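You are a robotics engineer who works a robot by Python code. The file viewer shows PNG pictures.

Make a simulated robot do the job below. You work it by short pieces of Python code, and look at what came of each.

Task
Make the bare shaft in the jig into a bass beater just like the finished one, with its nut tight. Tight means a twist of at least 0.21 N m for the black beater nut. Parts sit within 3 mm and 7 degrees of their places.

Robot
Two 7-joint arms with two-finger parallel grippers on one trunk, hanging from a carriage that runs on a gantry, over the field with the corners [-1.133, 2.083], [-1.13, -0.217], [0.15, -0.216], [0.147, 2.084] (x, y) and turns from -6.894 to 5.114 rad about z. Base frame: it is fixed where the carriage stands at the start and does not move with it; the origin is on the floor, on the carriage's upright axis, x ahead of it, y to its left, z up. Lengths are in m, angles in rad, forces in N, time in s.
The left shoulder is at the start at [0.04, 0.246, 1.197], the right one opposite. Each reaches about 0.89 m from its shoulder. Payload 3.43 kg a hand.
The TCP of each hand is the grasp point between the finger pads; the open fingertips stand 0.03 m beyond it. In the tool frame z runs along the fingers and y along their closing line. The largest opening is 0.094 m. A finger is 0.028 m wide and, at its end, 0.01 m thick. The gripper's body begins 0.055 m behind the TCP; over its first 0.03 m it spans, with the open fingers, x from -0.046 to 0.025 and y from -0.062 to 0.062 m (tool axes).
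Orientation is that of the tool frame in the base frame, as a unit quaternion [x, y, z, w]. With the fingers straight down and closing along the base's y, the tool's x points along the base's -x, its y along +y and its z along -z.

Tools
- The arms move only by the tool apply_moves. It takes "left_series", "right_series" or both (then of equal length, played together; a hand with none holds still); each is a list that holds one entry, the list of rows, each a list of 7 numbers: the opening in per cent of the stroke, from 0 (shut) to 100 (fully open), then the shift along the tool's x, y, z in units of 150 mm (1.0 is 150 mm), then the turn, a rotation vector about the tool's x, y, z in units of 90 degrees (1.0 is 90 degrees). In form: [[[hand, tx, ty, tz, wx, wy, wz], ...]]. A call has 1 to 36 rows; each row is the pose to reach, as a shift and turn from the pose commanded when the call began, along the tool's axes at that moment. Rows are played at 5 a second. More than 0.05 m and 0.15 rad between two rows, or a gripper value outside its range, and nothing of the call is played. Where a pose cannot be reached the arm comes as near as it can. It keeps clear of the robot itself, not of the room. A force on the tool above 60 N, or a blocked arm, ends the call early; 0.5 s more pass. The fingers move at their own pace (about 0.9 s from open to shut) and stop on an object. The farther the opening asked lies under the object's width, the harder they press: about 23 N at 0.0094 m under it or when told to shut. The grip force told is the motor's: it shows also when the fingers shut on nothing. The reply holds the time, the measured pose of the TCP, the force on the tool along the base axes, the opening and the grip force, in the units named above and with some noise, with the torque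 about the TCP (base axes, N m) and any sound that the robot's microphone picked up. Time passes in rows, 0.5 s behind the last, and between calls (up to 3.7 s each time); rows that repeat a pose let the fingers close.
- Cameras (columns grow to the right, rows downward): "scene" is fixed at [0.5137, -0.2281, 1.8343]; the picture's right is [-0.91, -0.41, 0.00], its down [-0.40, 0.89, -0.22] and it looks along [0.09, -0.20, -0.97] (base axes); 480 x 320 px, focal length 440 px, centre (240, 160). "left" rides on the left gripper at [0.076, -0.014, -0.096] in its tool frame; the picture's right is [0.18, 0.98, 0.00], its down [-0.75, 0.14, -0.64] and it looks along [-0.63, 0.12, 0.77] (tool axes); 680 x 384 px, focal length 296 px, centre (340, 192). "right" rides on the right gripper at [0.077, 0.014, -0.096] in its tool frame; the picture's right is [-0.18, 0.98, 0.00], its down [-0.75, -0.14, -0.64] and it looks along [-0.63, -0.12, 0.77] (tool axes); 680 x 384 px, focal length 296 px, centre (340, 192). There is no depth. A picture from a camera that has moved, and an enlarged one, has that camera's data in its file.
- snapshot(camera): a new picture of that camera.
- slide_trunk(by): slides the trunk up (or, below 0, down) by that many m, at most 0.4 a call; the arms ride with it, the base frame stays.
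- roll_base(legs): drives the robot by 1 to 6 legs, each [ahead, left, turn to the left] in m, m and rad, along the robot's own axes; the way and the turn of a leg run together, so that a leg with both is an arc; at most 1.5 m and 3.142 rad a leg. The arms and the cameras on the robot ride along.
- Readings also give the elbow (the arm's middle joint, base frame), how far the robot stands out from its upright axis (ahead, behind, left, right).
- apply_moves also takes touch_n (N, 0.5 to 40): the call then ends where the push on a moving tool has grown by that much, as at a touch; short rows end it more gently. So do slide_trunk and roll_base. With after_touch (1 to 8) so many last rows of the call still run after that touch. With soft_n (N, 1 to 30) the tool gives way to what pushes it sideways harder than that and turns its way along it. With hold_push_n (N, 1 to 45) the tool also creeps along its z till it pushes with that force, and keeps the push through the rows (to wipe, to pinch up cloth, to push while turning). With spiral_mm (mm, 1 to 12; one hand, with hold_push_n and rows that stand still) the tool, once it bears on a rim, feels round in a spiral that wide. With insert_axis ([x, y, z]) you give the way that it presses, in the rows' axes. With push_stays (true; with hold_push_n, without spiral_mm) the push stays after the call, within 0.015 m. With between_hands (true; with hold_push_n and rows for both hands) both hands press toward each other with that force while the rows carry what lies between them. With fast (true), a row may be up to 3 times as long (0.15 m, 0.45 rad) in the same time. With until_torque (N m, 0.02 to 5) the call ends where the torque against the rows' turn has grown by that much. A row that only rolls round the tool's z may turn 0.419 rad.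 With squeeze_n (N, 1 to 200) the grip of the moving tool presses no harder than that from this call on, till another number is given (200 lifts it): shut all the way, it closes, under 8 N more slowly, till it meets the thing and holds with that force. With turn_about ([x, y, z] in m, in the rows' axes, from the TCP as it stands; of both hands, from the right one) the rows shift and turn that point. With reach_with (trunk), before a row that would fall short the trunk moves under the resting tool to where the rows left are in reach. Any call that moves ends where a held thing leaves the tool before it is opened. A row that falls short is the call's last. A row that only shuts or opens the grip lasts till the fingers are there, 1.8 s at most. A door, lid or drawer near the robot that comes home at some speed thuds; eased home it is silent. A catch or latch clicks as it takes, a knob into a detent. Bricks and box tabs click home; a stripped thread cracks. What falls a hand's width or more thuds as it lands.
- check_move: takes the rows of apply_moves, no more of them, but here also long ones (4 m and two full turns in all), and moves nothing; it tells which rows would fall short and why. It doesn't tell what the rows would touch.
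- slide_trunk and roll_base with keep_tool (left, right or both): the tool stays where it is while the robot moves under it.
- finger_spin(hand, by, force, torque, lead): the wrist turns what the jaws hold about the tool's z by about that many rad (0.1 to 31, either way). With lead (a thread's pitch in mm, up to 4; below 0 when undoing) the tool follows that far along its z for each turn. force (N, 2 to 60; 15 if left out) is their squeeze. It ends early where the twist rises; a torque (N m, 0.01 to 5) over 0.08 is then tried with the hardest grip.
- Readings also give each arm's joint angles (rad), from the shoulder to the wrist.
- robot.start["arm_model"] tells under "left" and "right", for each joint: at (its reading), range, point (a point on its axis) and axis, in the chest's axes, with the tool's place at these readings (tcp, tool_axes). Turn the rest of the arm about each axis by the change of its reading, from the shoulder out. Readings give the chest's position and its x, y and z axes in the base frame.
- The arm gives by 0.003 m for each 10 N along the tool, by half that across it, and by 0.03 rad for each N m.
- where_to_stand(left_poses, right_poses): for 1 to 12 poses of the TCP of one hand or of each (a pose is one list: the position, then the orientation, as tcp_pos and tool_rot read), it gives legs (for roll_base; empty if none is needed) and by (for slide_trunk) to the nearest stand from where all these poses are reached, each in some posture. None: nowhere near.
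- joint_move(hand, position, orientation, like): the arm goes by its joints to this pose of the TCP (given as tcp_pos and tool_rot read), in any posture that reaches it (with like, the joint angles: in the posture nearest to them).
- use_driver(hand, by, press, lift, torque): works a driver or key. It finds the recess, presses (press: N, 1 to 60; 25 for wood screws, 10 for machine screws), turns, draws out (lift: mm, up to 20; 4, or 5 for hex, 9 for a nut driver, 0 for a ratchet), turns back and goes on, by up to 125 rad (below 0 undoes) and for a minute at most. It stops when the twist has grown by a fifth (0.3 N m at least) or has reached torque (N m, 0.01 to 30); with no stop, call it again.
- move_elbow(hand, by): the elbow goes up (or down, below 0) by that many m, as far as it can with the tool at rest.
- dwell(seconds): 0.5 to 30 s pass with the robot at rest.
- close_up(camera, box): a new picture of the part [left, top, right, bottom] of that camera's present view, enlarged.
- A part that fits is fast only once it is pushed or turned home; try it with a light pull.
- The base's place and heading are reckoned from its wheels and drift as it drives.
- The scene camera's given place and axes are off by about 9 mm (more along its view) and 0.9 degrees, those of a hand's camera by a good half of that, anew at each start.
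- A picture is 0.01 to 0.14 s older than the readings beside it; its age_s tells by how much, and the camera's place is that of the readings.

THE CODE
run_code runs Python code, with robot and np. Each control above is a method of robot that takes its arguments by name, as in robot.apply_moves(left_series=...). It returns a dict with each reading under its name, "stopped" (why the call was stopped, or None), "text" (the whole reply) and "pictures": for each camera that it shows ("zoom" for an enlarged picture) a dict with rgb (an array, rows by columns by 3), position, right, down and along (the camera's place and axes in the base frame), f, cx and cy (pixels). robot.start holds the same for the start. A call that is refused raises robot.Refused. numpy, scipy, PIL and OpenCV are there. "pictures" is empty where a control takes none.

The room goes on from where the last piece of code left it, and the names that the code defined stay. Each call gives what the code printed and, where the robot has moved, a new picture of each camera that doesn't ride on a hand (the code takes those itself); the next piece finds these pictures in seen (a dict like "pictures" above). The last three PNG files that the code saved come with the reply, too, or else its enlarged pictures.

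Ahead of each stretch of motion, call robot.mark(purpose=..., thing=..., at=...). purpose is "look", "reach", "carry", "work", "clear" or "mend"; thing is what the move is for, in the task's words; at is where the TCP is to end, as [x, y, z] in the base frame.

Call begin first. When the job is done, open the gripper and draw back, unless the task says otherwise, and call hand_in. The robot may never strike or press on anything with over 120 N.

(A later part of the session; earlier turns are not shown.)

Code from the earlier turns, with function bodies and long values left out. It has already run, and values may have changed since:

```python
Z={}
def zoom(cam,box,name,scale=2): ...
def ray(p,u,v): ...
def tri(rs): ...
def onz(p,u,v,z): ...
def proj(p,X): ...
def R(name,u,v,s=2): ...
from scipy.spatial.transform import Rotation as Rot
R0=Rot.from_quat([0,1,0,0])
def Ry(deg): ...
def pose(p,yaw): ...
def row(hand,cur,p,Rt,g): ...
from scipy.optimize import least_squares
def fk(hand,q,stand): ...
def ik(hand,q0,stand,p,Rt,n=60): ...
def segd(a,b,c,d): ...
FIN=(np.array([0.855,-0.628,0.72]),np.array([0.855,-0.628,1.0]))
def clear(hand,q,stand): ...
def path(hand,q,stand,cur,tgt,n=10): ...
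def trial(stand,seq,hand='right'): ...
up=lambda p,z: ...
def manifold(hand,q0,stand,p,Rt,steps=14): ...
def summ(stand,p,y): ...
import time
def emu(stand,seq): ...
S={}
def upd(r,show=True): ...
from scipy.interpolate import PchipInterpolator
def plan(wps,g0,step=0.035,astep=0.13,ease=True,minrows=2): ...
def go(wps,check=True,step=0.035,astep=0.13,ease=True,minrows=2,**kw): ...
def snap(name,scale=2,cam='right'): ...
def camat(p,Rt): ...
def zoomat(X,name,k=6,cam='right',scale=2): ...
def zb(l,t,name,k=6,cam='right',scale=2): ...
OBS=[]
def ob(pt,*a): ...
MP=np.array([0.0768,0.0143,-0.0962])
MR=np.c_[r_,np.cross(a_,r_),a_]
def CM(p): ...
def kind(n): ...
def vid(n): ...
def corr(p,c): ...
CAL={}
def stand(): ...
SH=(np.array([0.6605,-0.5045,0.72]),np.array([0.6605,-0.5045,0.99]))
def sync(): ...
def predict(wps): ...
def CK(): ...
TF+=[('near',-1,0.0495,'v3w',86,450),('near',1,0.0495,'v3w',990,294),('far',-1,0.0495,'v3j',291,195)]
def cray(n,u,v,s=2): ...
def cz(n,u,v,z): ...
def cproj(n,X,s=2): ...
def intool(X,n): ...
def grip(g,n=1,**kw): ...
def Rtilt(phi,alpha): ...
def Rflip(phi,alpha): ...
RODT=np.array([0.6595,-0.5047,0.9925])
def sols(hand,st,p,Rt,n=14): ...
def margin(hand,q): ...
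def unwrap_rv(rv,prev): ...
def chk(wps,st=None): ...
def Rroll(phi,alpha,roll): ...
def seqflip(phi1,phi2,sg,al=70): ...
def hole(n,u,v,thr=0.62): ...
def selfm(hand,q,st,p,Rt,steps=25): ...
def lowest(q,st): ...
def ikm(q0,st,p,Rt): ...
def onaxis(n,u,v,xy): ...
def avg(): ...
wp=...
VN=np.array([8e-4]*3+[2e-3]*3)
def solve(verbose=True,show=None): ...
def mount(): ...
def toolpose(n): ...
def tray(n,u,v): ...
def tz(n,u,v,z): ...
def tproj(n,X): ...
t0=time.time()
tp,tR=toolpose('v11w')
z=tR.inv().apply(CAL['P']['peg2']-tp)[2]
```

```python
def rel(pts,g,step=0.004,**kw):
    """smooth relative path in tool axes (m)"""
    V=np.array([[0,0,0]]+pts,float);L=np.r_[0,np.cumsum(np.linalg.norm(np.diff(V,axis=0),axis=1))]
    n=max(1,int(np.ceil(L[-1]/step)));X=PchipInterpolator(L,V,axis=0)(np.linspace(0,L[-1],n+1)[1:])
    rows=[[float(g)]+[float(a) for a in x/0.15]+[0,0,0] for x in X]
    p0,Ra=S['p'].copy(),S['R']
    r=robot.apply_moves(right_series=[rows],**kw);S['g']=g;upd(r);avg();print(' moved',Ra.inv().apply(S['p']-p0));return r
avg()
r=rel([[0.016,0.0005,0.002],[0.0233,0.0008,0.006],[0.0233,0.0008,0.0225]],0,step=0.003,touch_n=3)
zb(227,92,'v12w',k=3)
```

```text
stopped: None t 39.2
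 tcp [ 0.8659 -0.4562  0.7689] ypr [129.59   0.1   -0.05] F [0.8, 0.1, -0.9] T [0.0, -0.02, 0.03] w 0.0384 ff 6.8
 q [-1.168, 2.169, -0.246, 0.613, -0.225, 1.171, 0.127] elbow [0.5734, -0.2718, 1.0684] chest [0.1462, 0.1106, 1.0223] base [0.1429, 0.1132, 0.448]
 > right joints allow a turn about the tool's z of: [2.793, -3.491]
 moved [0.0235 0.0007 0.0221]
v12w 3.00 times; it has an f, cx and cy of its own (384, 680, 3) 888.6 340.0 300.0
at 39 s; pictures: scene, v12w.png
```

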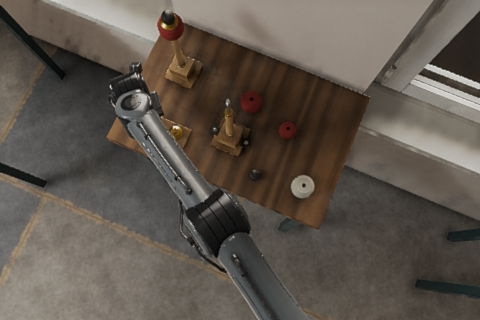

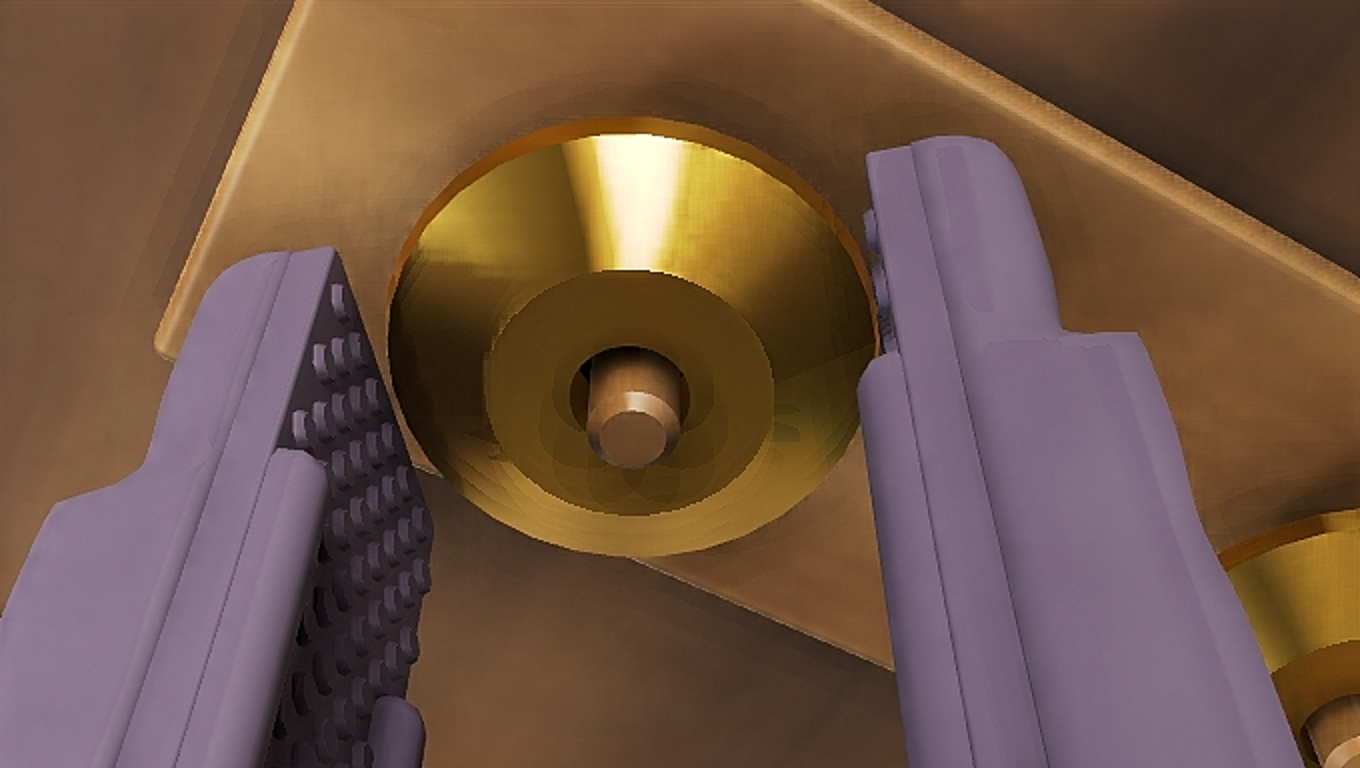

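```python
avg()
RIM=S['p']+S['R'].apply([0.0004,0,0.0272]);print(RIM)
O0=np.array([0.0004,0,0.0272]);OFF=np.array([-0.0065,0,0.021])
def swing(phi,al):
    w=[]
    for s in (0.25,0.5,0.75,1):
        Rt=Rtilt(-50.3+(phi+50.3)*s,al*s);o=O0+(OFF-O0)*s
        w.append((RIM-Rt.apply(o),Rt,53))
    return w
w=swing(-65,68);predict(w)
q=np.array(S['r']['right_joint angles']);c=(S['p'],S['R'])
for p,Rt,g in w: q,e=path('right',q,stand(),c,(p,Rt));c=(p,Rt);print('low',lowest(q,stand()))
def flipseq(phi1,al,phi2,C1,sg=1,n=8):
    Rt=Rtilt(phi1,al);C0=RIM+[0,0,0.045];w=[(C0-Rt.apply(OFF),Rt)]
    for s in np.linspace(0,1,n+1)[1:]:
        Rt=Rroll(phi1+(phi2-phi1)*s,al+(180-2*al)*s,sg*180*s);C=C0+(np.array(C1)-C0)*s
        w.append((C-Rt.apply(OFF),Rt))
    return w
for sg in (1,-1):
  for phi2 in (-20,0,20):
    f=flipseq(-65,68,phi2,[0.72,-0.42,1.05],sg);Rt=f[-1][1]
    f+=[(RODT+[0,0,0.02]-Rt.apply(OFF),Rt),(RODT+[0,0,-0.055]-Rt.apply(OFF),Rt)]
    print(sg,phi2,chk([(p,R_) for p,R_,g in w]+f))
```

```text
[ 0.8661 -0.4562  0.742 ]
[ 0.8625 -0.4512  0.7669] e 0.000 [-0.83  2.24 -0.4   1.07 -0.39  0.62  0.13] {'fore': 0.13, 'm5': 0.14, 'm6': 0.121, 'box': 0.157, 'wall': 0.34} [ 0.56 -0.27  1.14]
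[ 0.8603 -0.447   0.7637] e 0.000 [-0.78  2.31 -0.41  1.31 -0.48  0.18  0.28] {'fore': 0.16, 'm5': 0.167, 'm6': 0.129, 'box': 0.17, 'wall': 0.386} [ 0.56 -0.25  1.16]
[ 0.8592 -0.4435  0.7599] e 0.000 [-0.91  2.39 -0.35  1.41 -0.62 -0.15  0.5 ] {'fore': 0.202, 'm5': 0.21, 'm6': 0.156, 'box': 0.183, 'wall': 0.436} [ 0.58 -0.22  1.15]
[ 0.8589 -0.4408  0.7559] e 0.000 [-1.12  2.34 -0.09  1.34 -0.97 -0.45  0.63] {'fore': 0.229, 'm5': 0.252, 'm6': 0.185, 'box': 0.199, 'wall': 0.472} [ 0.6  -0.22  1.1 ]
every row is in reach
low 0.1501930974059831
low 0.1259875592517825
low 0.0958037148376614
low 0.06915845590890307
1 -20 row 11, 12, 13, 14, 15 (row 11: joint 2, 5 at its end ; short by 0.005 m and 0.052 rad; another posture of the arm reaches the las
1 0 every row is in reach
1 20 every row is in reach
-1 -20 every row is in reach
-1 0 row 11, 12, 13, 14, 15 (row 11: joint 2, 5 at its end ; short by 0.035 m and 0.454 rad; another posture of the arm reaches the las
-1 20 row 10, 11, 12, 13, 14, 15 (row 10: joint 5, 7 at its end ; short by 0.01 m and 0.14 rad; another posture of the arm reaches the l
at 39 s; pictures: scene
```

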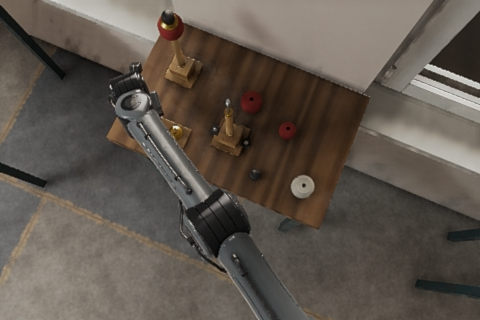

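```python
robot.mark(purpose='mend',thing='lower brass washer, side grip to turn it over',at=[float(x) for x in w[-1][0]])
w2=[(p+np.array([0,0,0.001]),Rt,g) for p,Rt,g in w]
rows=[[54,0,0,0,0,0,0]]+plan([(p,Rt,54) for p,Rt,g in w2],54,step=0.01,astep=0.1)
print(robot.check_move(right_series=[rows])['text'])
r=upd(robot.apply_moves(right_series=[rows],touch_n=6));S['g']=54
print(sync());CK()
snap('v13');zb(227,92,'v13w',k=3)
```

```text
every row is in reach
stopped: None t 43.1
 tcp [ 0.8587 -0.442   0.7565] ypr [115.51  68.36   0.35] F [0.3, -0.5, 0.0] T [-0.03, 0.0, -0.01] w 0.0506 ff 0.1
 q [-1.121, 2.279, 0.002, 1.321, -1.005, -0.522, 0.565] elbow [0.594, -0.2366, 1.0934] chest [0.1466, 0.1106, 1.0251] base [0.1429, 0.1132, 0.448]
 > right joints allow a turn about the tool's z of: [2.618, -3.665]
(array([ 0.8574, -0.4407,  0.7564]), array([115.82,  68.28,   0.63]))
{'fore': 0.218, 'm5': 0.248, 'm6': 0.185, 'box': 0.2, 'wall': 0.456}
v13w 3.00 times; it has an f, cx and cy of its own (384, 680, 3) 888.6 340.0 300.0
at 43 s; pictures: scene, v13.png, v13w.png
```

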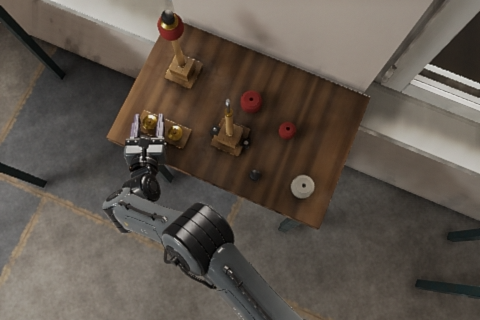

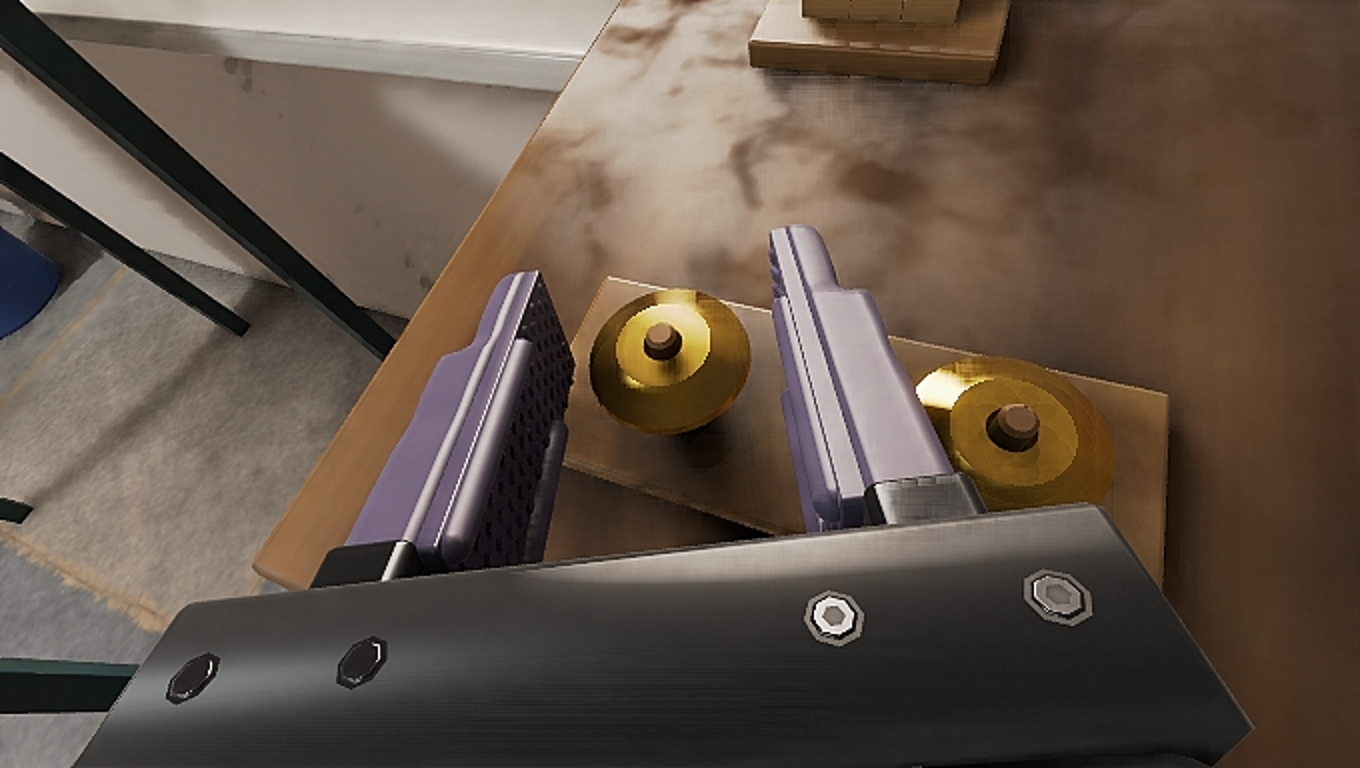

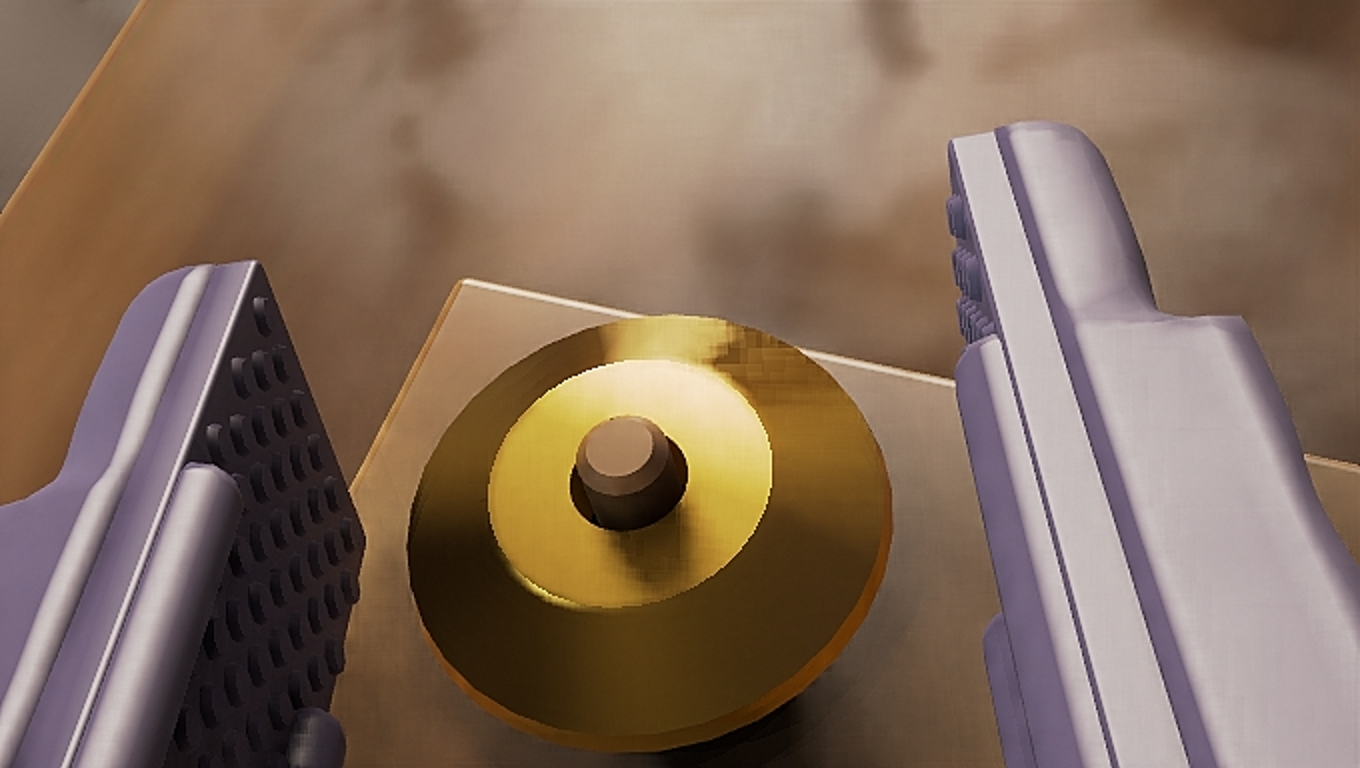

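```python
zb(440,170,'v13p',k=4)
ob('peg2',('v13w',621,448));ob('peg1',('v13',1017,419));ob('tr2',('v13w',464,279));ob('tr1',('v13',1168,394))
ob('cup2',('v13w',629,479),('v12w',630,398));ob('peg2',('v12w',633,440))
solve(show=['peg1','peg2','sh2','cup1','cup2','wash2','collar','red','nut2','tr1'])
tp,tR=toolpose('v13w');print(tp,(tR*R0.inv()).as_euler('ZYX',degrees=True))
print('top in tool',tR.inv().apply(CAL['P']['cup2']-tp),'rim',tR.inv().apply(CAL['P']['cup2']-[0,0,0.006]-tp),'up in tool',tR.inv().apply([0,0,1]))
```

```text
v13p 4.00 times; it has an f, cx and cy of its own (384, 680, 3) 1184.8 -400.0 88.0
cost 25.972213862920356 right mount [ 0.0041 -0.0014  0.0067  0.001  -0.0017  0.001 ] sd [0.0003 0.0005 0.0008 0.0018 0.0018 0.0011] tool [ 0.0135 -0.0135  0.0296  0.0007]
collar [ 0.6591 -0.5047  0.9313] [0.0014 0.0008 0.0014]
cup1 [ 0.7938 -0.455   0.7454] [0.0004 0.0004 0.0008]
cup2 [ 0.8659 -0.4551  0.7456] [0.0005 0.0005 0.0008]
nut2 [ 0.5613 -0.4362  0.7392] [0.0005 0.0005 0.001 ]
peg1 [ 0.7937 -0.455   0.7504] [0.0004 0.0004 0.0007]
peg2 [ 0.8654 -0.4548  0.7505] [0.0005 0.0005 0.0008]
red [ 0.6465 -0.6098  0.7625] [0.0009 0.0011 0.0025]
sh2 [ 0.8655 -0.4549  0.7383] [0.0005 0.0005 0.0008]
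tr1 [ 0.7605 -0.4826  0.726 ] [0.0005 0.0005 0.0008]
wash2 [ 0.5926 -0.419   0.7282] [0.0005 0.0005 0.001 ]
big residuals []
[ 0.8582 -0.4409  0.7565] [115.6683  68.3157   0.4535]
top in tool [-0.0042 -0.0009  0.0191] rim [-0.0098 -0.001   0.0213] up in tool [ 0.9292  0.0029 -0.3695]
at 43 s; pictures: v13p.png
```

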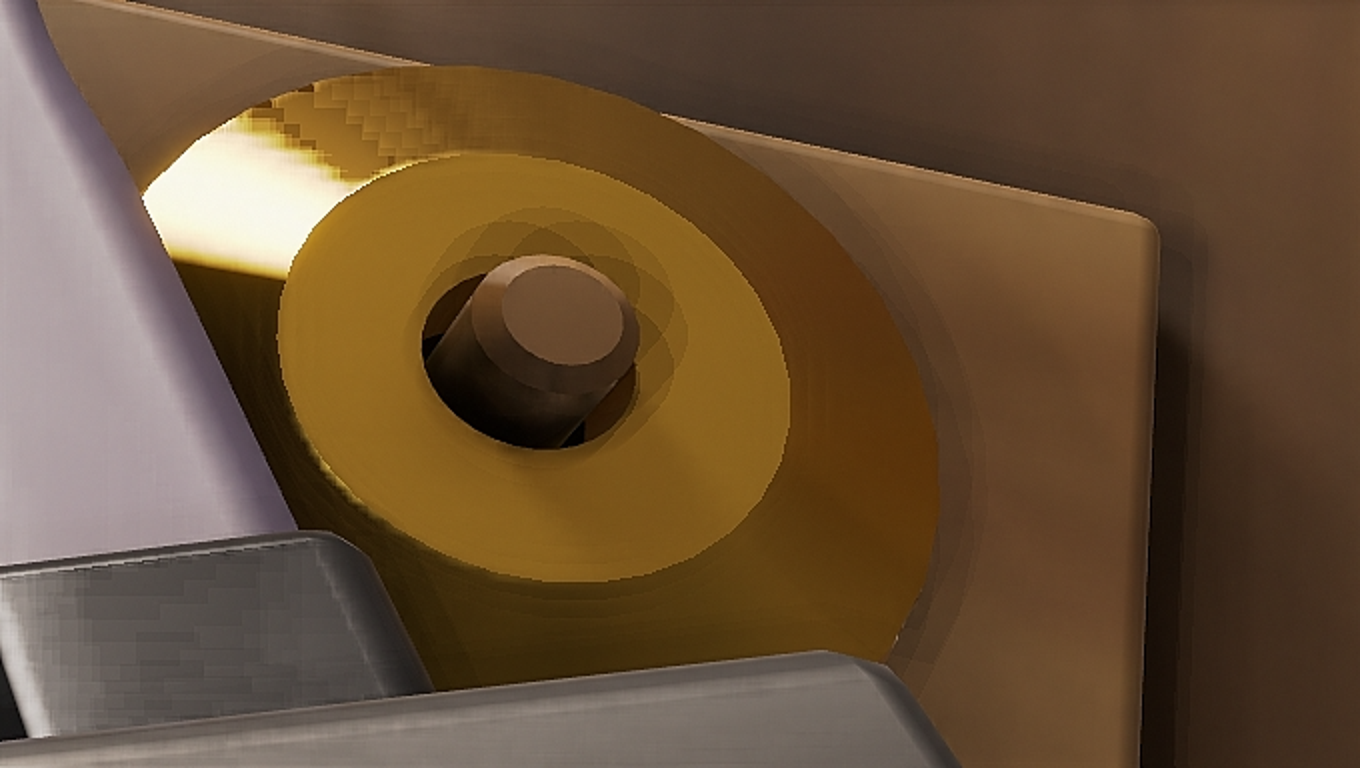

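```python
avg()
d=np.array([-0.003,-0.001,0.0012])/0.15
r=upd(robot.apply_moves(right_series=[[[54,*map(float,d),0,0,0]]],touch_n=4))
r=upd(robot.apply_moves(right_series=[[[0,0,0,0,0,0,0]]*2],squeeze_n=6));S['g']=0
print(sync())
zb(227,92,'v14w',k=3)
```

```text
stopped: None t 43.7
 tcp [ 0.8601 -0.4395  0.7519] ypr [115.72  68.4    0.49] F [0.7, -0.2, -0.2] T [-0.02, 0.0, -0.03] w 0.0506 ff 0.0
 q [-1.141, 2.283, 0.009, 1.309, -1.002, -0.517, 0.569] elbow [0.594, -0.2345, 1.0913] chest [0.1466, 0.111, 1.025] base [0.1429, 0.1132, 0.448]
 > right joints allow a turn about the tool's z of: [2.618, -3.665]
stopped: None t 45.5
 tcp [ 0.8598 -0.4396  0.752 ] ypr [115.72  68.4    0.49] F [0.2, -0.3, -0.8] T [0.03, 0.02, 0.0] w 0.0378 ff 6.5
 q [-1.14, 2.283, 0.009, 1.311, -1.002, -0.517, 0.569] elbow [0.5921, -0.2323, 1.0909] chest [0.1466, 0.1109, 1.025] base [0.1429, 0.1132, 0.448]
 > right joints allow a turn about the tool's z of: [2.618, -3.665]
(array([ 0.8605, -0.4404,  0.7521]), array([116.03,  68.4 ,   0.87]))
v14w 3.00 times; it has an f, cx and cy of its own (384, 680, 3) 888.6 340.0 300.0
at 46 s; pictures: scene, v14w.png
```

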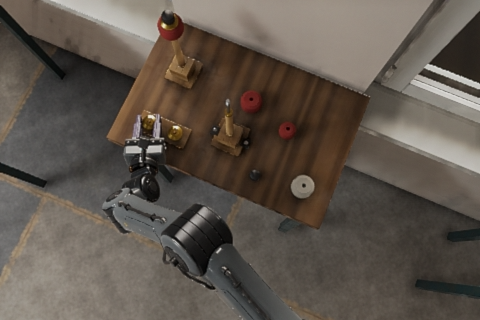

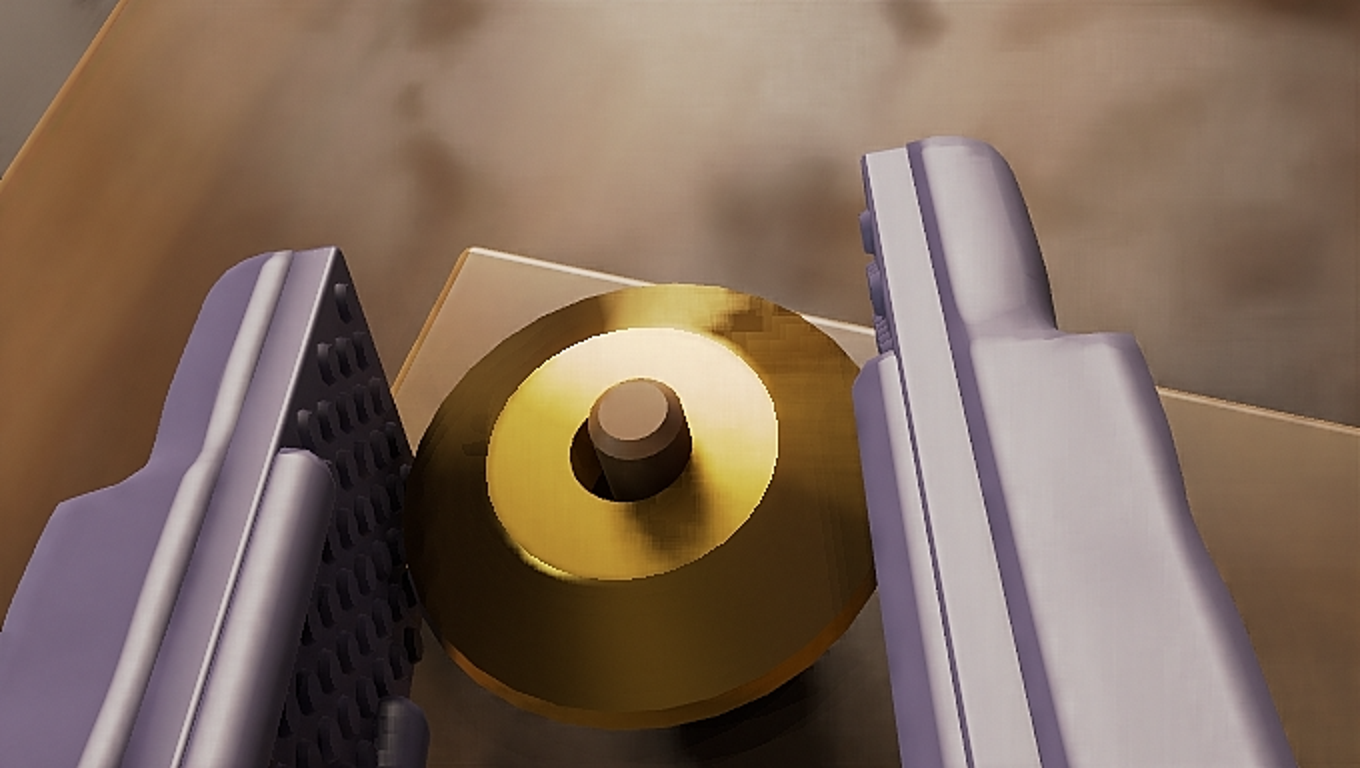

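```python
avg();tp,tR=S['p'].copy(),S['R']
UPT=tR.inv().apply([0,0,1]);print('up in tool',UPT)
OFF=np.array([-0.0062,0,0.020]);RIM=tp+tR.apply(OFF);print(RIM)
RODT=np.array([0.6597,-0.5048,0.9915])
def hand_pts():
    P=[]
    for z in np.linspace(-0.055,-0.15,5):
        for x,y in [(-0.046,-0.05),(-0.046,0.05),(0.025,-0.05),(0.025,0.05),(-0.046,0),(0.025,0),(0,0.05),(0,-0.05)]: P.append([x,y,z])
    for z in np.linspace(0.03,-0.05,5):
        for x in (-0.014,0.014):
            for y in (-0.037,0.037): P.append([x,y,z])
    for dx in (-0.02,0.03):
        for dy in (-0.025,0.025):
            for dz in (-0.035,0.015): P.append([0.08+dx,0.014+dy,-0.1+dz])
    return np.array(P)
HP=hand_pts()
def ptseg(X,a,b):
    u=b-a;t=np.clip((X-a)@u/(u@u),0,1)[:,None];return np.linalg.norm(X-(a+t*u),axis=1)
def sim(wps,n=4,pr=True):
    q=np.array(S['r']['right_joint angles']);c=(S['p'],S['R']);worst=0
    for p,Rt in wps:
        q,e=path('right',q,stand(),c,(np.array(p),Rt),n);c=(np.array(p),Rt);worst=max(worst,e)
        X=Rt.apply(HP)+p
        cl,el=clear('right',q,stand())
        if pr: print(np.round(p,3),'e%.3f'%e,q.round(1),'m%.2f low%.2f arm%.2f'%(margin('right',q),lowest(q,stand()),min(cl.values())),'hand: shaft %.3f fin %.3f z %.3f'%(ptseg(X,*SH).min()-0.01,ptseg(X,*FIN).min()-0.03,X[:,2].min()),el.round(2))
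    return q,worst
def flipseq(phi2,C1,sg=1,n=8,lift=0.05,al=68.4,phi1=-64.1):
    C0=RIM+[0,0,lift];w=[(C0-tR.apply(OFF),tR)]
    for s in np.linspace(0,1,n+1)[1:]:
        Rt=Rroll(phi1+(phi2-phi1)*s,al+(180-2*al)*s,sg*180*s);C=C0+(np.array(C1)-C0)*np.array([s**1.5,s,1-(1-s)**1.5])
        w.append((C-Rt.apply(OFF),Rt))
    return w
for phi2 in (0,20):
    f=flipseq(phi2,[0.70,-0.44,1.07]);Rt=f[-1][1]
    f+=[(RODT+[0,0,0.03]-Rt.apply(OFF),Rt),(RODT+[0,0,-0.053]-Rt.apply(OFF),Rt)]
    print(phi2,chk(f));sim(f)
```

```text
up in tool [ 0.9298  0.0056 -0.3681]
[ 0.867  -0.4548  0.7389]
0 every row is in reach
[ 0.86  -0.44   0.802] e0.000 [-0.9  2.3 -0.1  1.4 -1.  -0.5  0.5] m0.20 low0.11 arm0.19 hand: shaft 0.149 fin 0.113 z 0.778 [ 0.58 -0.24  1.13]
[ 0.848 -0.44   0.851] e0.000 [-0.6  2.2 -0.2  1.6 -1.  -0.8  0.7] m0.37 low0.14 arm0.16 hand: shaft 0.104 fin 0.115 z 0.807 [ 0.53 -0.28  1.16]
[ 0.83  -0.44   0.895] e0.000 [-0.3  2.2 -0.5  1.8 -0.8 -1.   0.9] m0.37 low0.18 arm0.14 hand: shaft 0.055 fin 0.118 z 0.839 [ 0.49 -0.31  1.2 ]
[ 0.81  -0.441  0.935] e0.000 [-0.1  2.3 -0.8  1.9 -0.4 -1.   1.1] m0.23 low0.19 arm0.12 hand: shaft 0.020 fin 0.125 z 0.877 [ 0.45 -0.31  1.24]
[ 0.788 -0.442  0.971] e0.000 [-0.2  2.5 -1.   2.   0.3 -1.1  1.2] m0.07 low0.19 arm0.10 hand: shaft 0.005 fin 0.136 z 0.921 [ 0.44 -0.27  1.27]
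[ 0.764 -0.443  1.001] e0.000 [-0.3  2.5 -1.3  2.   1.1 -1.   1.1] m0.06 low0.20 arm0.09 hand: shaft 0.004 fin 0.141 z 0.911 [ 0.46 -0.26  1.27]
[ 0.739 -0.443  1.027] e0.000 [-0.1  2.4 -1.4  2.   1.4 -0.8  1.2] m0.06 low0.18 arm0.08 hand: shaft 0.003 fin 0.152 z 0.898 [ 0.42 -0.31  1.25]
[ 0.713 -0.442  1.046] e0.000 [ 0.3  2.3 -1.6  2.   1.4 -0.5  1.4] m0.07 low0.16 arm0.08 hand: shaft 0.011 fin 0.165 z 0.897 [ 0.34 -0.36  1.23]
[ 0.684 -0.44   1.057] e0.000 [ 0.6  2.3 -1.8  2.   1.4 -0.3  1.8] m0.03 low0.14 arm0.09 hand: shaft 0.023 fin 0.182 z 0.905 [ 0.29 -0.39  1.2 ]
[ 0.643 -0.505  1.008] e0.000 [ 0.9  2.3 -2.   1.8  1.4 -0.1  1.8] m0.03 low0.09 arm0.11 hand: shaft 0.028 fin 0.168 z 0.856 [ 0.26 -0.41  1.14]
[ 0.643 -0.505  0.925] e0.000 [ 1.2  2.2 -2.3  1.7  1.4  0.   1.7] m0.03 low0.01 arm0.11 hand: shaft 0.027 fin 0.168 z 0.773 [ 0.26 -0.43  1.07]
20 every row is in reach
[ 0.86  -0.44   0.802] e0.000 [-0.9  2.3 -0.1  1.4 -1.  -0.5  0.5] m0.20 low0.11 arm0.19 hand: shaft 0.149 fin 0.113 z 0.778 [ 0.58 -0.24  1.13]
[ 0.847 -0.44   0.851] e0.000 [-0.6  2.2 -0.3  1.6 -0.9 -0.8  0.7] m0.37 low0.14 arm0.15 hand: shaft 0.100 fin 0.113 z 0.807 [ 0.53 -0.29  1.17]
[ 0.829 -0.441  0.895] e0.000 [-0.3  2.3 -0.6  1.8 -0.5 -0.9  0.8] m0.30 low0.17 arm0.12 hand: shaft 0.046 fin 0.116 z 0.839 [ 0.48 -0.31  1.21]
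[ 0.809 -0.443  0.935] e0.000 [-0.2  2.4 -1.   2.   0.1 -1.   0.9] m0.14 low0.18 arm0.09 hand: shaft 0.007 fin 0.122 z 0.877 [ 0.46 -0.28  1.25]
[ 0.787 -0.446  0.971] e0.000 [-0.3  2.5 -1.2  2.   0.9 -0.9  0.8] m0.11 low0.19 arm0.07 hand: shaft 0.003 fin 0.135 z 0.921 [ 0.46 -0.28  1.26]
[ 0.764 -0.447  1.001] e0.000 [-0.1  2.4 -1.4  1.9  1.3 -0.7  0.9] m0.18 low0.18 arm0.06 hand: shaft 0.006 fin 0.138 z 0.911 [ 0.43 -0.31  1.24]
[ 0.74  -0.448  1.027] e0.000 [ 0.1  2.3 -1.6  1.9  1.4 -0.4  1.2] m0.06 low0.16 arm0.05 hand: shaft -0.002 fin 0.146 z 0.898 [ 0.38 -0.35  1.23]
[ 0.713 -0.447  1.046] e0.000 [ 0.5  2.3 -1.7  1.8  1.4 -0.1  1.6] m0.06 low0.14 arm0.06 hand: shaft -0.002 fin 0.160 z 0.897 [ 0.32 -0.39  1.2 ]
[ 0.685 -0.446  1.057] e0.000 [ 0.8  2.3 -1.8  1.7  1.4  0.2  2. ] m0.06 low0.13 arm0.07 hand: shaft 0.014 fin 0.181 z 0.905 [ 0.28 -0.41  1.15]
[ 0.644 -0.51   1.008] e0.000 [ 1.2  2.2 -2.1  1.5  1.4  0.4  2.1] m0.05 low0.09 arm0.11 hand: shaft 0.028 fin 0.162 z 0.856 [ 0.25 -0.43  1.08]
[ 0.644 -0.51   0.925] e0.000 [ 1.5  2.2 -2.4  1.3  1.4  0.5  2.1] m0.03 low0.02 arm0.11 hand: shaft 0.027 fin 0.162 z 0.773 [ 0.26 -0.43  1.02]
at 46 s; pictures: scene
```

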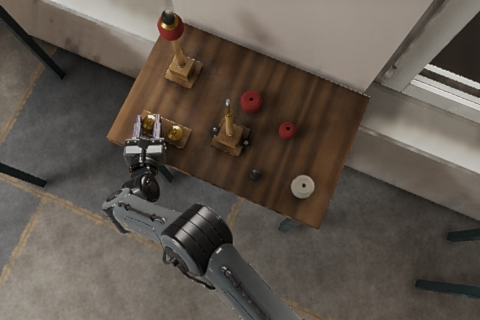

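```python
def mk(L):
    w=[(RIM+[0,0,0.035]-tR.apply(OFF),tR)]
    for C,phi,al,ro in L:
        Rt=Rroll(phi,al,ro);w.append((np.array(C)-Rt.apply(OFF),Rt))
    return w
def dense(w,k=3):
    out=[];c=(S['p'],S['R'])
    for p,Rt in w:
        rv=(Rt*c[1].inv()).as_rotvec()
        for s in np.linspace(0,1,k+1)[1:]: out.append((c[0]+(p-c[0])*s,Rot.from_rotvec(rv*s)*c[1]))
        c=(p,Rt)
    return out
for pe in (-10,10):
    L=[([0.862,-0.44,0.86],-58,76,55),([0.85,-0.43,0.95],-50,85,125),([0.81,-0.43,1.02],-38,93,175),([0.745,-0.45,1.04],-25,103,180),([0.69,-0.485,1.035],-15 if pe<0 else -5,110,180),(RODT+[0,0,0.028],pe,111.6,180),(RODT+[0,0,-0.04],pe,111.6,180)]
    f=mk(L);print(pe,chk(f));sim(dense(f,2),n=3)
```

```text
-10 every row is in reach
[ 0.86 -0.44  0.77] e0.000 [-1.1  2.3 -0.   1.3 -1.  -0.5  0.6] m0.08 low0.08 arm0.19 hand: shaft 0.149 fin 0.113 z 0.745 [ 0.59 -0.24  1.1 ]
[ 0.86  -0.44   0.787] e0.000 [-1.   2.3 -0.   1.4 -1.  -0.5  0.5] m0.15 low0.09 arm0.19 hand: shaft 0.149 fin 0.113 z 0.763 [ 0.58 -0.24  1.12]
[ 0.854 -0.433  0.828] e0.000 [-0.8  2.2 -0.1  1.5 -1.1 -0.7  0.9] m0.37 low0.13 arm0.18 hand: shaft 0.110 fin 0.123 z 0.785 [ 0.55 -0.28  1.14]
[ 0.848 -0.427  0.868] e0.000 [-0.6  2.1 -0.   1.6 -1.2 -0.9  1.3] m0.27 low0.16 arm0.18 hand: shaft 0.087 fin 0.135 z 0.816 [ 0.53 -0.31  1.14]
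[ 0.84  -0.422  0.908] e0.000 [-0.2  2.  -0.2  1.7 -1.1 -1.1  1.6] m0.34 low0.19 arm0.17 hand: shaft 0.081 fin 0.138 z 0.866 [ 0.48 -0.35  1.14]
[ 0.833 -0.418  0.948] e0.000 [ 0.1  1.9 -0.4  1.8 -1.1 -1.2  2.1] m0.40 low0.21 arm0.17 hand: shaft 0.092 fin 0.137 z 0.861 [ 0.45 -0.37  1.13]
[ 0.814 -0.418  0.98 ] e0.000 [ 0.2  2.2 -0.7  2.  -0.7 -1.1  2.4] m0.41 low0.22 arm0.15 hand: shaft 0.100 fin 0.137 z 0.869 [ 0.41 -0.36  1.2 ]
[ 0.794 -0.418  1.013] e0.000 [ 0.2  2.3 -0.9  2.1 -0.2 -1.1  2.5] m0.23 low0.23 arm0.14 hand: shaft 0.088 fin 0.142 z 0.893 [ 0.38 -0.34  1.24]
[ 0.761 -0.43   1.021] e0.000 [-0.   2.5 -1.2  2.1  0.7 -1.1  2.3] m0.07 low0.21 arm0.12 hand: shaft 0.055 fin 0.143 z 0.892 [ 0.4  -0.29  1.28]
[ 0.729 -0.442  1.029] e0.000 [ 0.   2.4 -1.4  2.1  1.4 -1.   1.8] m0.07 low0.18 arm0.10 hand: shaft 0.027 fin 0.150 z 0.892 [ 0.4  -0.32  1.25]
[ 0.701 -0.462  1.026] e0.000 [ 0.4  2.3 -1.6  2.1  1.4 -0.7  1.6] m0.07 low0.13 arm0.09 hand: shaft 0.012 fin 0.153 z 0.882 [ 0.33 -0.38  1.21]
[ 0.674 -0.481  1.022] e0.000 [ 0.7  2.3 -1.8  2.   1.4 -0.5  1.6] m0.08 low0.11 arm0.09 hand: shaft 0.009 fin 0.160 z 0.873 [ 0.29 -0.4   1.17]
[ 0.659 -0.491  1.014] e0.000 [ 0.7  2.3 -1.9  1.9  1.4 -0.4  1.6] m0.03 low0.10 arm0.10 hand: shaft 0.017 fin 0.166 z 0.864 [ 0.28 -0.4   1.17]
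[ 0.644 -0.502  1.006] e0.000 [ 0.8  2.3 -2.   1.9  1.4 -0.3  1.7] m0.03 low0.09 arm0.11 hand: shaft 0.027 fin 0.173 z 0.854 [ 0.26 -0.41  1.15]
[ 0.644 -0.502  0.972] e0.000 [ 1.   2.2 -2.1  1.9  1.4 -0.2  1.6] m0.03 low0.06 arm0.11 hand: shaft 0.027 fin 0.173 z 0.820 [ 0.26 -0.42  1.12]
[ 0.644 -0.502  0.938] e0.000 [ 1.1  2.2 -2.2  1.8  1.4 -0.2  1.6] m0.03 low0.02 arm0.11 hand: shaft 0.027 fin 0.173 z 0.786 [ 0.26 -0.43  1.09]
10 every row is in reach
[ 0.86 -0.44  0.77] e0.000 [-1.1  2.3 -0.   1.3 -1.  -0.5  0.6] m0.08 low0.08 arm0.19 hand: shaft 0.149 fin 0.113 z 0.745 [ 0.59 -0.24  1.1 ]
[ 0.86  -0.44   0.787] e0.000 [-1.   2.3 -0.   1.4 -1.  -0.5  0.5] m0.15 low0.09 arm0.19 hand: shaft 0.149 fin 0.113 z 0.763 [ 0.58 -0.24  1.12]
[ 0.854 -0.433  0.828] e0.000 [-0.8  2.2 -0.1  1.5 -1.1 -0.7  0.9] m0.37 low0.13 arm0.18 hand: shaft 0.110 fin 0.123 z 0.785 [ 0.55 -0.28  1.14]
[ 0.848 -0.427  0.868] e0.000 [-0.6  2.1 -0.   1.6 -1.2 -0.9  1.3] m0.27 low0.16 arm0.18 hand: shaft 0.087 fin 0.135 z 0.816 [ 0.53 -0.31  1.14]
[ 0.84  -0.422  0.908] e0.000 [-0.2  2.  -0.2  1.7 -1.1 -1.1  1.6] m0.34 low0.19 arm0.17 hand: shaft 0.081 fin 0.138 z 0.866 [ 0.48 -0.35  1.14]
[ 0.833 -0.418  0.948] e0.000 [ 0.1  1.9 -0.4  1.8 -1.1 -1.2  2.1] m0.40 low0.21 arm0.17 hand: shaft 0.092 fin 0.137 z 0.861 [ 0.45 -0.37  1.13]
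[ 0.814 -0.418  0.98 ] e0.000 [ 0.2  2.2 -0.7  2.  -0.7 -1.1  2.4] m0.41 low0.22 arm0.15 hand: shaft 0.100 fin 0.137 z 0.869 [ 0.41 -0.36  1.2 ]
[ 0.794 -0.418  1.013] e0.000 [ 0.2  2.3 -0.9  2.1 -0.2 -1.1  2.5] m0.23 low0.23 arm0.14 hand: shaft 0.088 fin 0.142 z 0.893 [ 0.38 -0.34  1.24]
[ 0.761 -0.43   1.021] e0.000 [-0.   2.5 -1.2  2.1  0.7 -1.1  2.3] m0.07 low0.21 arm0.12 hand: shaft 0.055 fin 0.143 z 0.892 [ 0.4  -0.29  1.28]
[ 0.729 -0.442  1.029] e0.000 [ 0.   2.4 -1.4  2.1  1.4 -1.   1.8] m0.07 low0.18 arm0.10 hand: shaft 0.027 fin 0.150 z 0.892 [ 0.4  -0.32  1.25]
[ 0.701 -0.463  1.026] e0.000 [ 0.5  2.3 -1.7  2.   1.4 -0.6  1.7] m0.08 low0.13 arm0.08 hand: shaft 0.007 fin 0.150 z 0.882 [ 0.33 -0.38  1.21]
[ 0.673 -0.484  1.022] e0.000 [ 0.7  2.3 -1.9  1.9  1.4 -0.3  1.8] m0.03 low0.11 arm0.09 hand: shaft 0.011 fin 0.156 z 0.873 [ 0.29 -0.4   1.18]
[ 0.659 -0.496  1.014] e0.000 [ 0.8  2.3 -2.   1.8  1.4 -0.1  1.9] m0.03 low0.10 arm0.10 hand: shaft 0.020 fin 0.159 z 0.864 [ 0.27 -0.41  1.15]
[ 0.644 -0.508  1.006] e0.000 [ 1.   2.3 -2.1  1.6  1.4  0.2  2. ] m0.03 low0.09 arm0.11 hand: shaft 0.028 fin 0.164 z 0.854 [ 0.26 -0.42  1.12]
[ 0.644 -0.508  0.972] e0.000 [ 1.1  2.2 -2.2  1.6  1.4  0.2  1.9] m0.03 low0.06 arm0.11 hand: shaft 0.027 fin 0.164 z 0.820 [ 0.26 -0.43  1.09]
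[ 0.644 -0.508  0.938] e0.000 [ 1.3  2.2 -2.3  1.5  1.4  0.2  1.9] m0.03 low0.03 arm0.11 hand: shaft 0.027 fin 0.164 z 0.786 [ 0.26 -0.43  1.06]
at 46 s; pictures: scene
```

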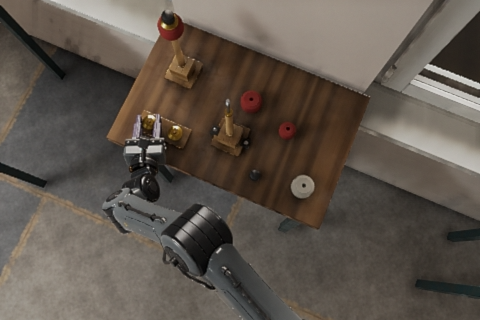

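```python
L=[([0.862,-0.445,0.86],-58,76,55),([0.85,-0.44,0.95],-50,85,125),([0.81,-0.435,1.015],-38,93,175),([0.735,-0.425,1.03],-25,102,180),([0.665,-0.445,1.028],-12,108,180),([0.637,-0.497,1.02],0,111.6,180),(RODT+[0,0,0.02],0,111.6,180),(RODT+[0,0,-0.04],0,111.6,180)]
f=mk(L);print(chk(f));sim(dense(f,2),n=3)
```

```text
every row is in reach
[ 0.86 -0.44  0.77] e0.000 [-1.1  2.3 -0.   1.3 -1.  -0.5  0.6] m0.08 low0.08 arm0.19 hand: shaft 0.149 fin 0.113 z 0.745 [ 0.59 -0.24  1.1 ]
[ 0.86  -0.44   0.787] e0.000 [-1.   2.3 -0.   1.4 -1.  -0.5  0.5] m0.15 low0.09 arm0.19 hand: shaft 0.149 fin 0.113 z 0.763 [ 0.58 -0.24  1.12]
[ 0.854 -0.436  0.828] e0.000 [-0.8  2.2 -0.1  1.5 -1.1 -0.7  0.9] m0.37 low0.13 arm0.18 hand: shaft 0.108 fin 0.121 z 0.785 [ 0.55 -0.28  1.14]
[ 0.848 -0.432  0.868] e0.000 [-0.6  2.1 -0.1  1.6 -1.2 -0.9  1.3] m0.30 low0.16 arm0.17 hand: shaft 0.083 fin 0.130 z 0.816 [ 0.52 -0.31  1.14]
[ 0.84  -0.43   0.908] e0.000 [-0.2  2.  -0.3  1.7 -1.1 -1.1  1.6] m0.39 low0.19 arm0.16 hand: shaft 0.074 fin 0.131 z 0.866 [ 0.47 -0.35  1.14]
[ 0.833 -0.428  0.948] e0.000 [ 0.1  2.  -0.5  1.8 -1.  -1.2  2. ] m0.48 low0.21 arm0.16 hand: shaft 0.083 fin 0.127 z 0.861 [ 0.44 -0.37  1.14]
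[ 0.814 -0.426  0.978] e0.000 [ 0.2  2.2 -0.7  2.  -0.6 -1.1  2.3] m0.40 low0.22 arm0.14 hand: shaft 0.093 fin 0.130 z 0.867 [ 0.4  -0.36  1.2 ]
[ 0.794 -0.423  1.008] e0.000 [ 0.2  2.3 -0.9  2.1 -0.1 -1.1  2.5] m0.23 low0.22 arm0.13 hand: shaft 0.084 fin 0.137 z 0.888 [ 0.38 -0.34  1.24]
[ 0.756 -0.42   1.014] e0.000 [-0.1  2.5 -1.2  2.1  0.7 -1.2  2.3] m0.04 low0.20 arm0.12 hand: shaft 0.062 fin 0.154 z 0.886 [ 0.42 -0.28  1.28]
[ 0.718 -0.417  1.02 ] e0.000 [ 0.2  2.3 -1.4  2.2  1.4 -0.9  1.6] m0.08 low0.16 arm0.13 hand: shaft 0.053 fin 0.175 z 0.884 [ 0.37 -0.35  1.23]
[ 0.683 -0.429  1.018] e0.000 [ 0.6  2.3 -1.7  2.2  1.4 -0.6  1.5] m0.08 low0.13 arm0.12 hand: shaft 0.034 fin 0.186 z 0.877 [ 0.3  -0.39  1.2 ]
[ 0.648 -0.441  1.016] e0.000 [ 0.7  2.4 -1.9  2.2  1.4 -0.4  1.5] m0.03 low0.12 arm0.13 hand: shaft 0.019 fin 0.202 z 0.870 [ 0.27 -0.39  1.18]
[ 0.634 -0.469  1.011] e0.000 [ 0.8  2.4 -2.   2.   1.4 -0.2  1.6] m0.03 low0.10 arm0.13 hand: shaft 0.009 fin 0.195 z 0.862 [ 0.25 -0.4   1.17]
[ 0.621 -0.497  1.007] e0.000 [ 0.9  2.3 -2.1  1.8  1.4 -0.   1.8] m0.03 low0.10 arm0.14 hand: shaft 0.024 fin 0.192 z 0.855 [ 0.24 -0.41  1.14]
[ 0.632 -0.501  1.003] e0.000 [ 0.9  2.3 -2.1  1.8  1.4 -0.   1.8] m0.05 low0.09 arm0.12 hand: shaft 0.025 fin 0.180 z 0.851 [ 0.24 -0.41  1.14]
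[ 0.643 -0.505  0.998] e0.000 [ 1.   2.3 -2.1  1.8  1.4 -0.   1.8] m0.06 low0.08 arm0.11 hand: shaft 0.027 fin 0.168 z 0.846 [ 0.25 -0.42  1.13]
[ 0.643 -0.505  0.968] e0.000 [ 1.   2.2 -2.2  1.7  1.4 -0.   1.8] m0.04 low0.05 arm0.11 hand: shaft 0.027 fin 0.168 z 0.816 [ 0.26 -0.42  1.1 ]
[ 0.643 -0.505  0.938] e0.000 [ 1.2  2.2 -2.3  1.7  1.4  0.   1.7] m0.04 low0.03 arm0.11 hand: shaft 0.027 fin 0.168 z 0.786 [ 0.26 -0.43  1.08]
at 46 s; pictures: scene
```

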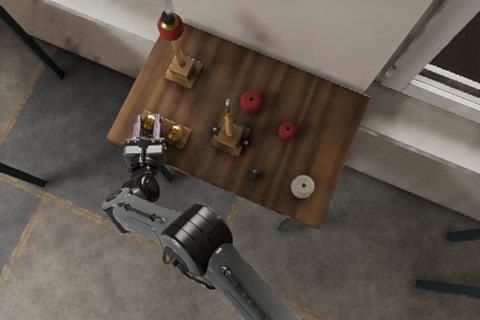

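```python
def plan2(keys,g,step=0.02,astep=0.12):
    """keys: rows of Cx,Cy,Cz,phi,alpha,roll; the first is the present pose"""
    K=np.array(keys,float);Rs=[Rroll(*k[3:]) for k in K]
    E=Rs[0].inv()*S['R'];dp=S['p']-(K[0,:3]-S['R'].apply(OFF))
    L=np.r_[0,np.cumsum([max(np.linalg.norm(K[i+1,:3]-K[i,:3])/step,(Rs[i].inv()*Rs[i+1]).magnitude()/astep) for i in range(len(K)-1)])]
    f=PchipInterpolator(L,K,axis=0);n=int(np.ceil(L[-1]))+1
    while True:
        v=np.minimum(1,np.minimum((np.arange(n)+0.6)/2,(n-np.arange(n)-0.4)/2));t=np.cumsum(v)/v.sum()
        rows=[];prev=np.zeros(3);W_=[]
        for s in t:
            k=f(s*L[-1]);Rt=Rroll(*k[3:])*Rot.from_rotvec(E.as_rotvec()*(1-s));p=k[:3]-Rt.apply(OFF)+dp*(1-s)
            prev=unwrap_rv((S['R'].inv()*Rt).as_rotvec(),prev);W_.append((p,Rt))
            rows.append([float(g)]+[float(a) for a in S['R'].inv().apply(p-S['p'])/0.15]+[float(a) for a in prev/(np.pi/2)])
        D=np.diff(np.array([[g,0,0,0,0,0,0]]+rows),axis=0)
        if np.linalg.norm(D[:,4:],axis=1).max()*np.pi/2<0.147 and np.linalg.norm(D[:,1:4],axis=1).max()*0.15<0.045: return rows,W_
        n+=1
keys=[[*RIM,-64.1,68.4,0],[*(RIM+[0,0,0.012]),-64.1,68.4,0],[*(RIM+[0,0,0.03]),-64.1,68.4,0],[0.862,-0.445,0.86,-58,76,55],[0.85,-0.44,0.95,-50,85,125],[0.82,-0.435,1.005,-40,92,168]]
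rows,W_=plan2(keys,0,step=0.014,astep=0.125);print(len(rows),robot.check_move(right_series=[rows])['text'])
print([ (p+Rt.apply(OFF)-RIM).round(4) for p,Rt in W_[:5]])
robot.mark(purpose='mend',thing='lower brass washer, turned wide face up and onto the shaft',at=[0.643,-0.505,0.938])
r=upd(robot.apply_moves(right_series=[rows]))
print(sync());CK()
snap('v15');zb(227,92,'v15w',k=3)
```

```text
31 every row is in reach
[array([0.    , 0.    , 0.0037]), array([0.    , 0.    , 0.0135]), array([0.    , 0.    , 0.0259]), array([-0.    ,  0.0001,  0.0375]), array([-0.0003,  0.0008,  0.0489])]
stopped: None t 52.0
 tcp [ 0.8028 -0.4233  0.9985] ypr [  60.13  -78.06 -100.3 ] F [-0.2, 0.0, 0.5] T [0.0, 0.04, 0.01] w 0.0378 ff 5.9
 q [0.197, 2.279, -0.826, 2.018, -0.307, -1.157, 2.501] elbow [0.3887, -0.3461, 1.2265] chest [0.146, 0.1108, 1.0245] base [0.1429, 0.1132, 0.448]
 > right joints allow a turn about the tool's z of: [2.967, -6.109]
(array([ 0.8025, -0.4226,  0.9994]), array([  60.3 ,  -78.04, -100.41]))
{'fore': 0.161, 'm5': 0.148, 'm6': 0.135, 'box': 0.142, 'wall': 0.343}
v15w 3.00 times; it has an f, cx and cy of its own (384, 680, 3) 888.6 340.0 300.0
at 52 s; pictures: scene, v15.png, v15w.png
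```

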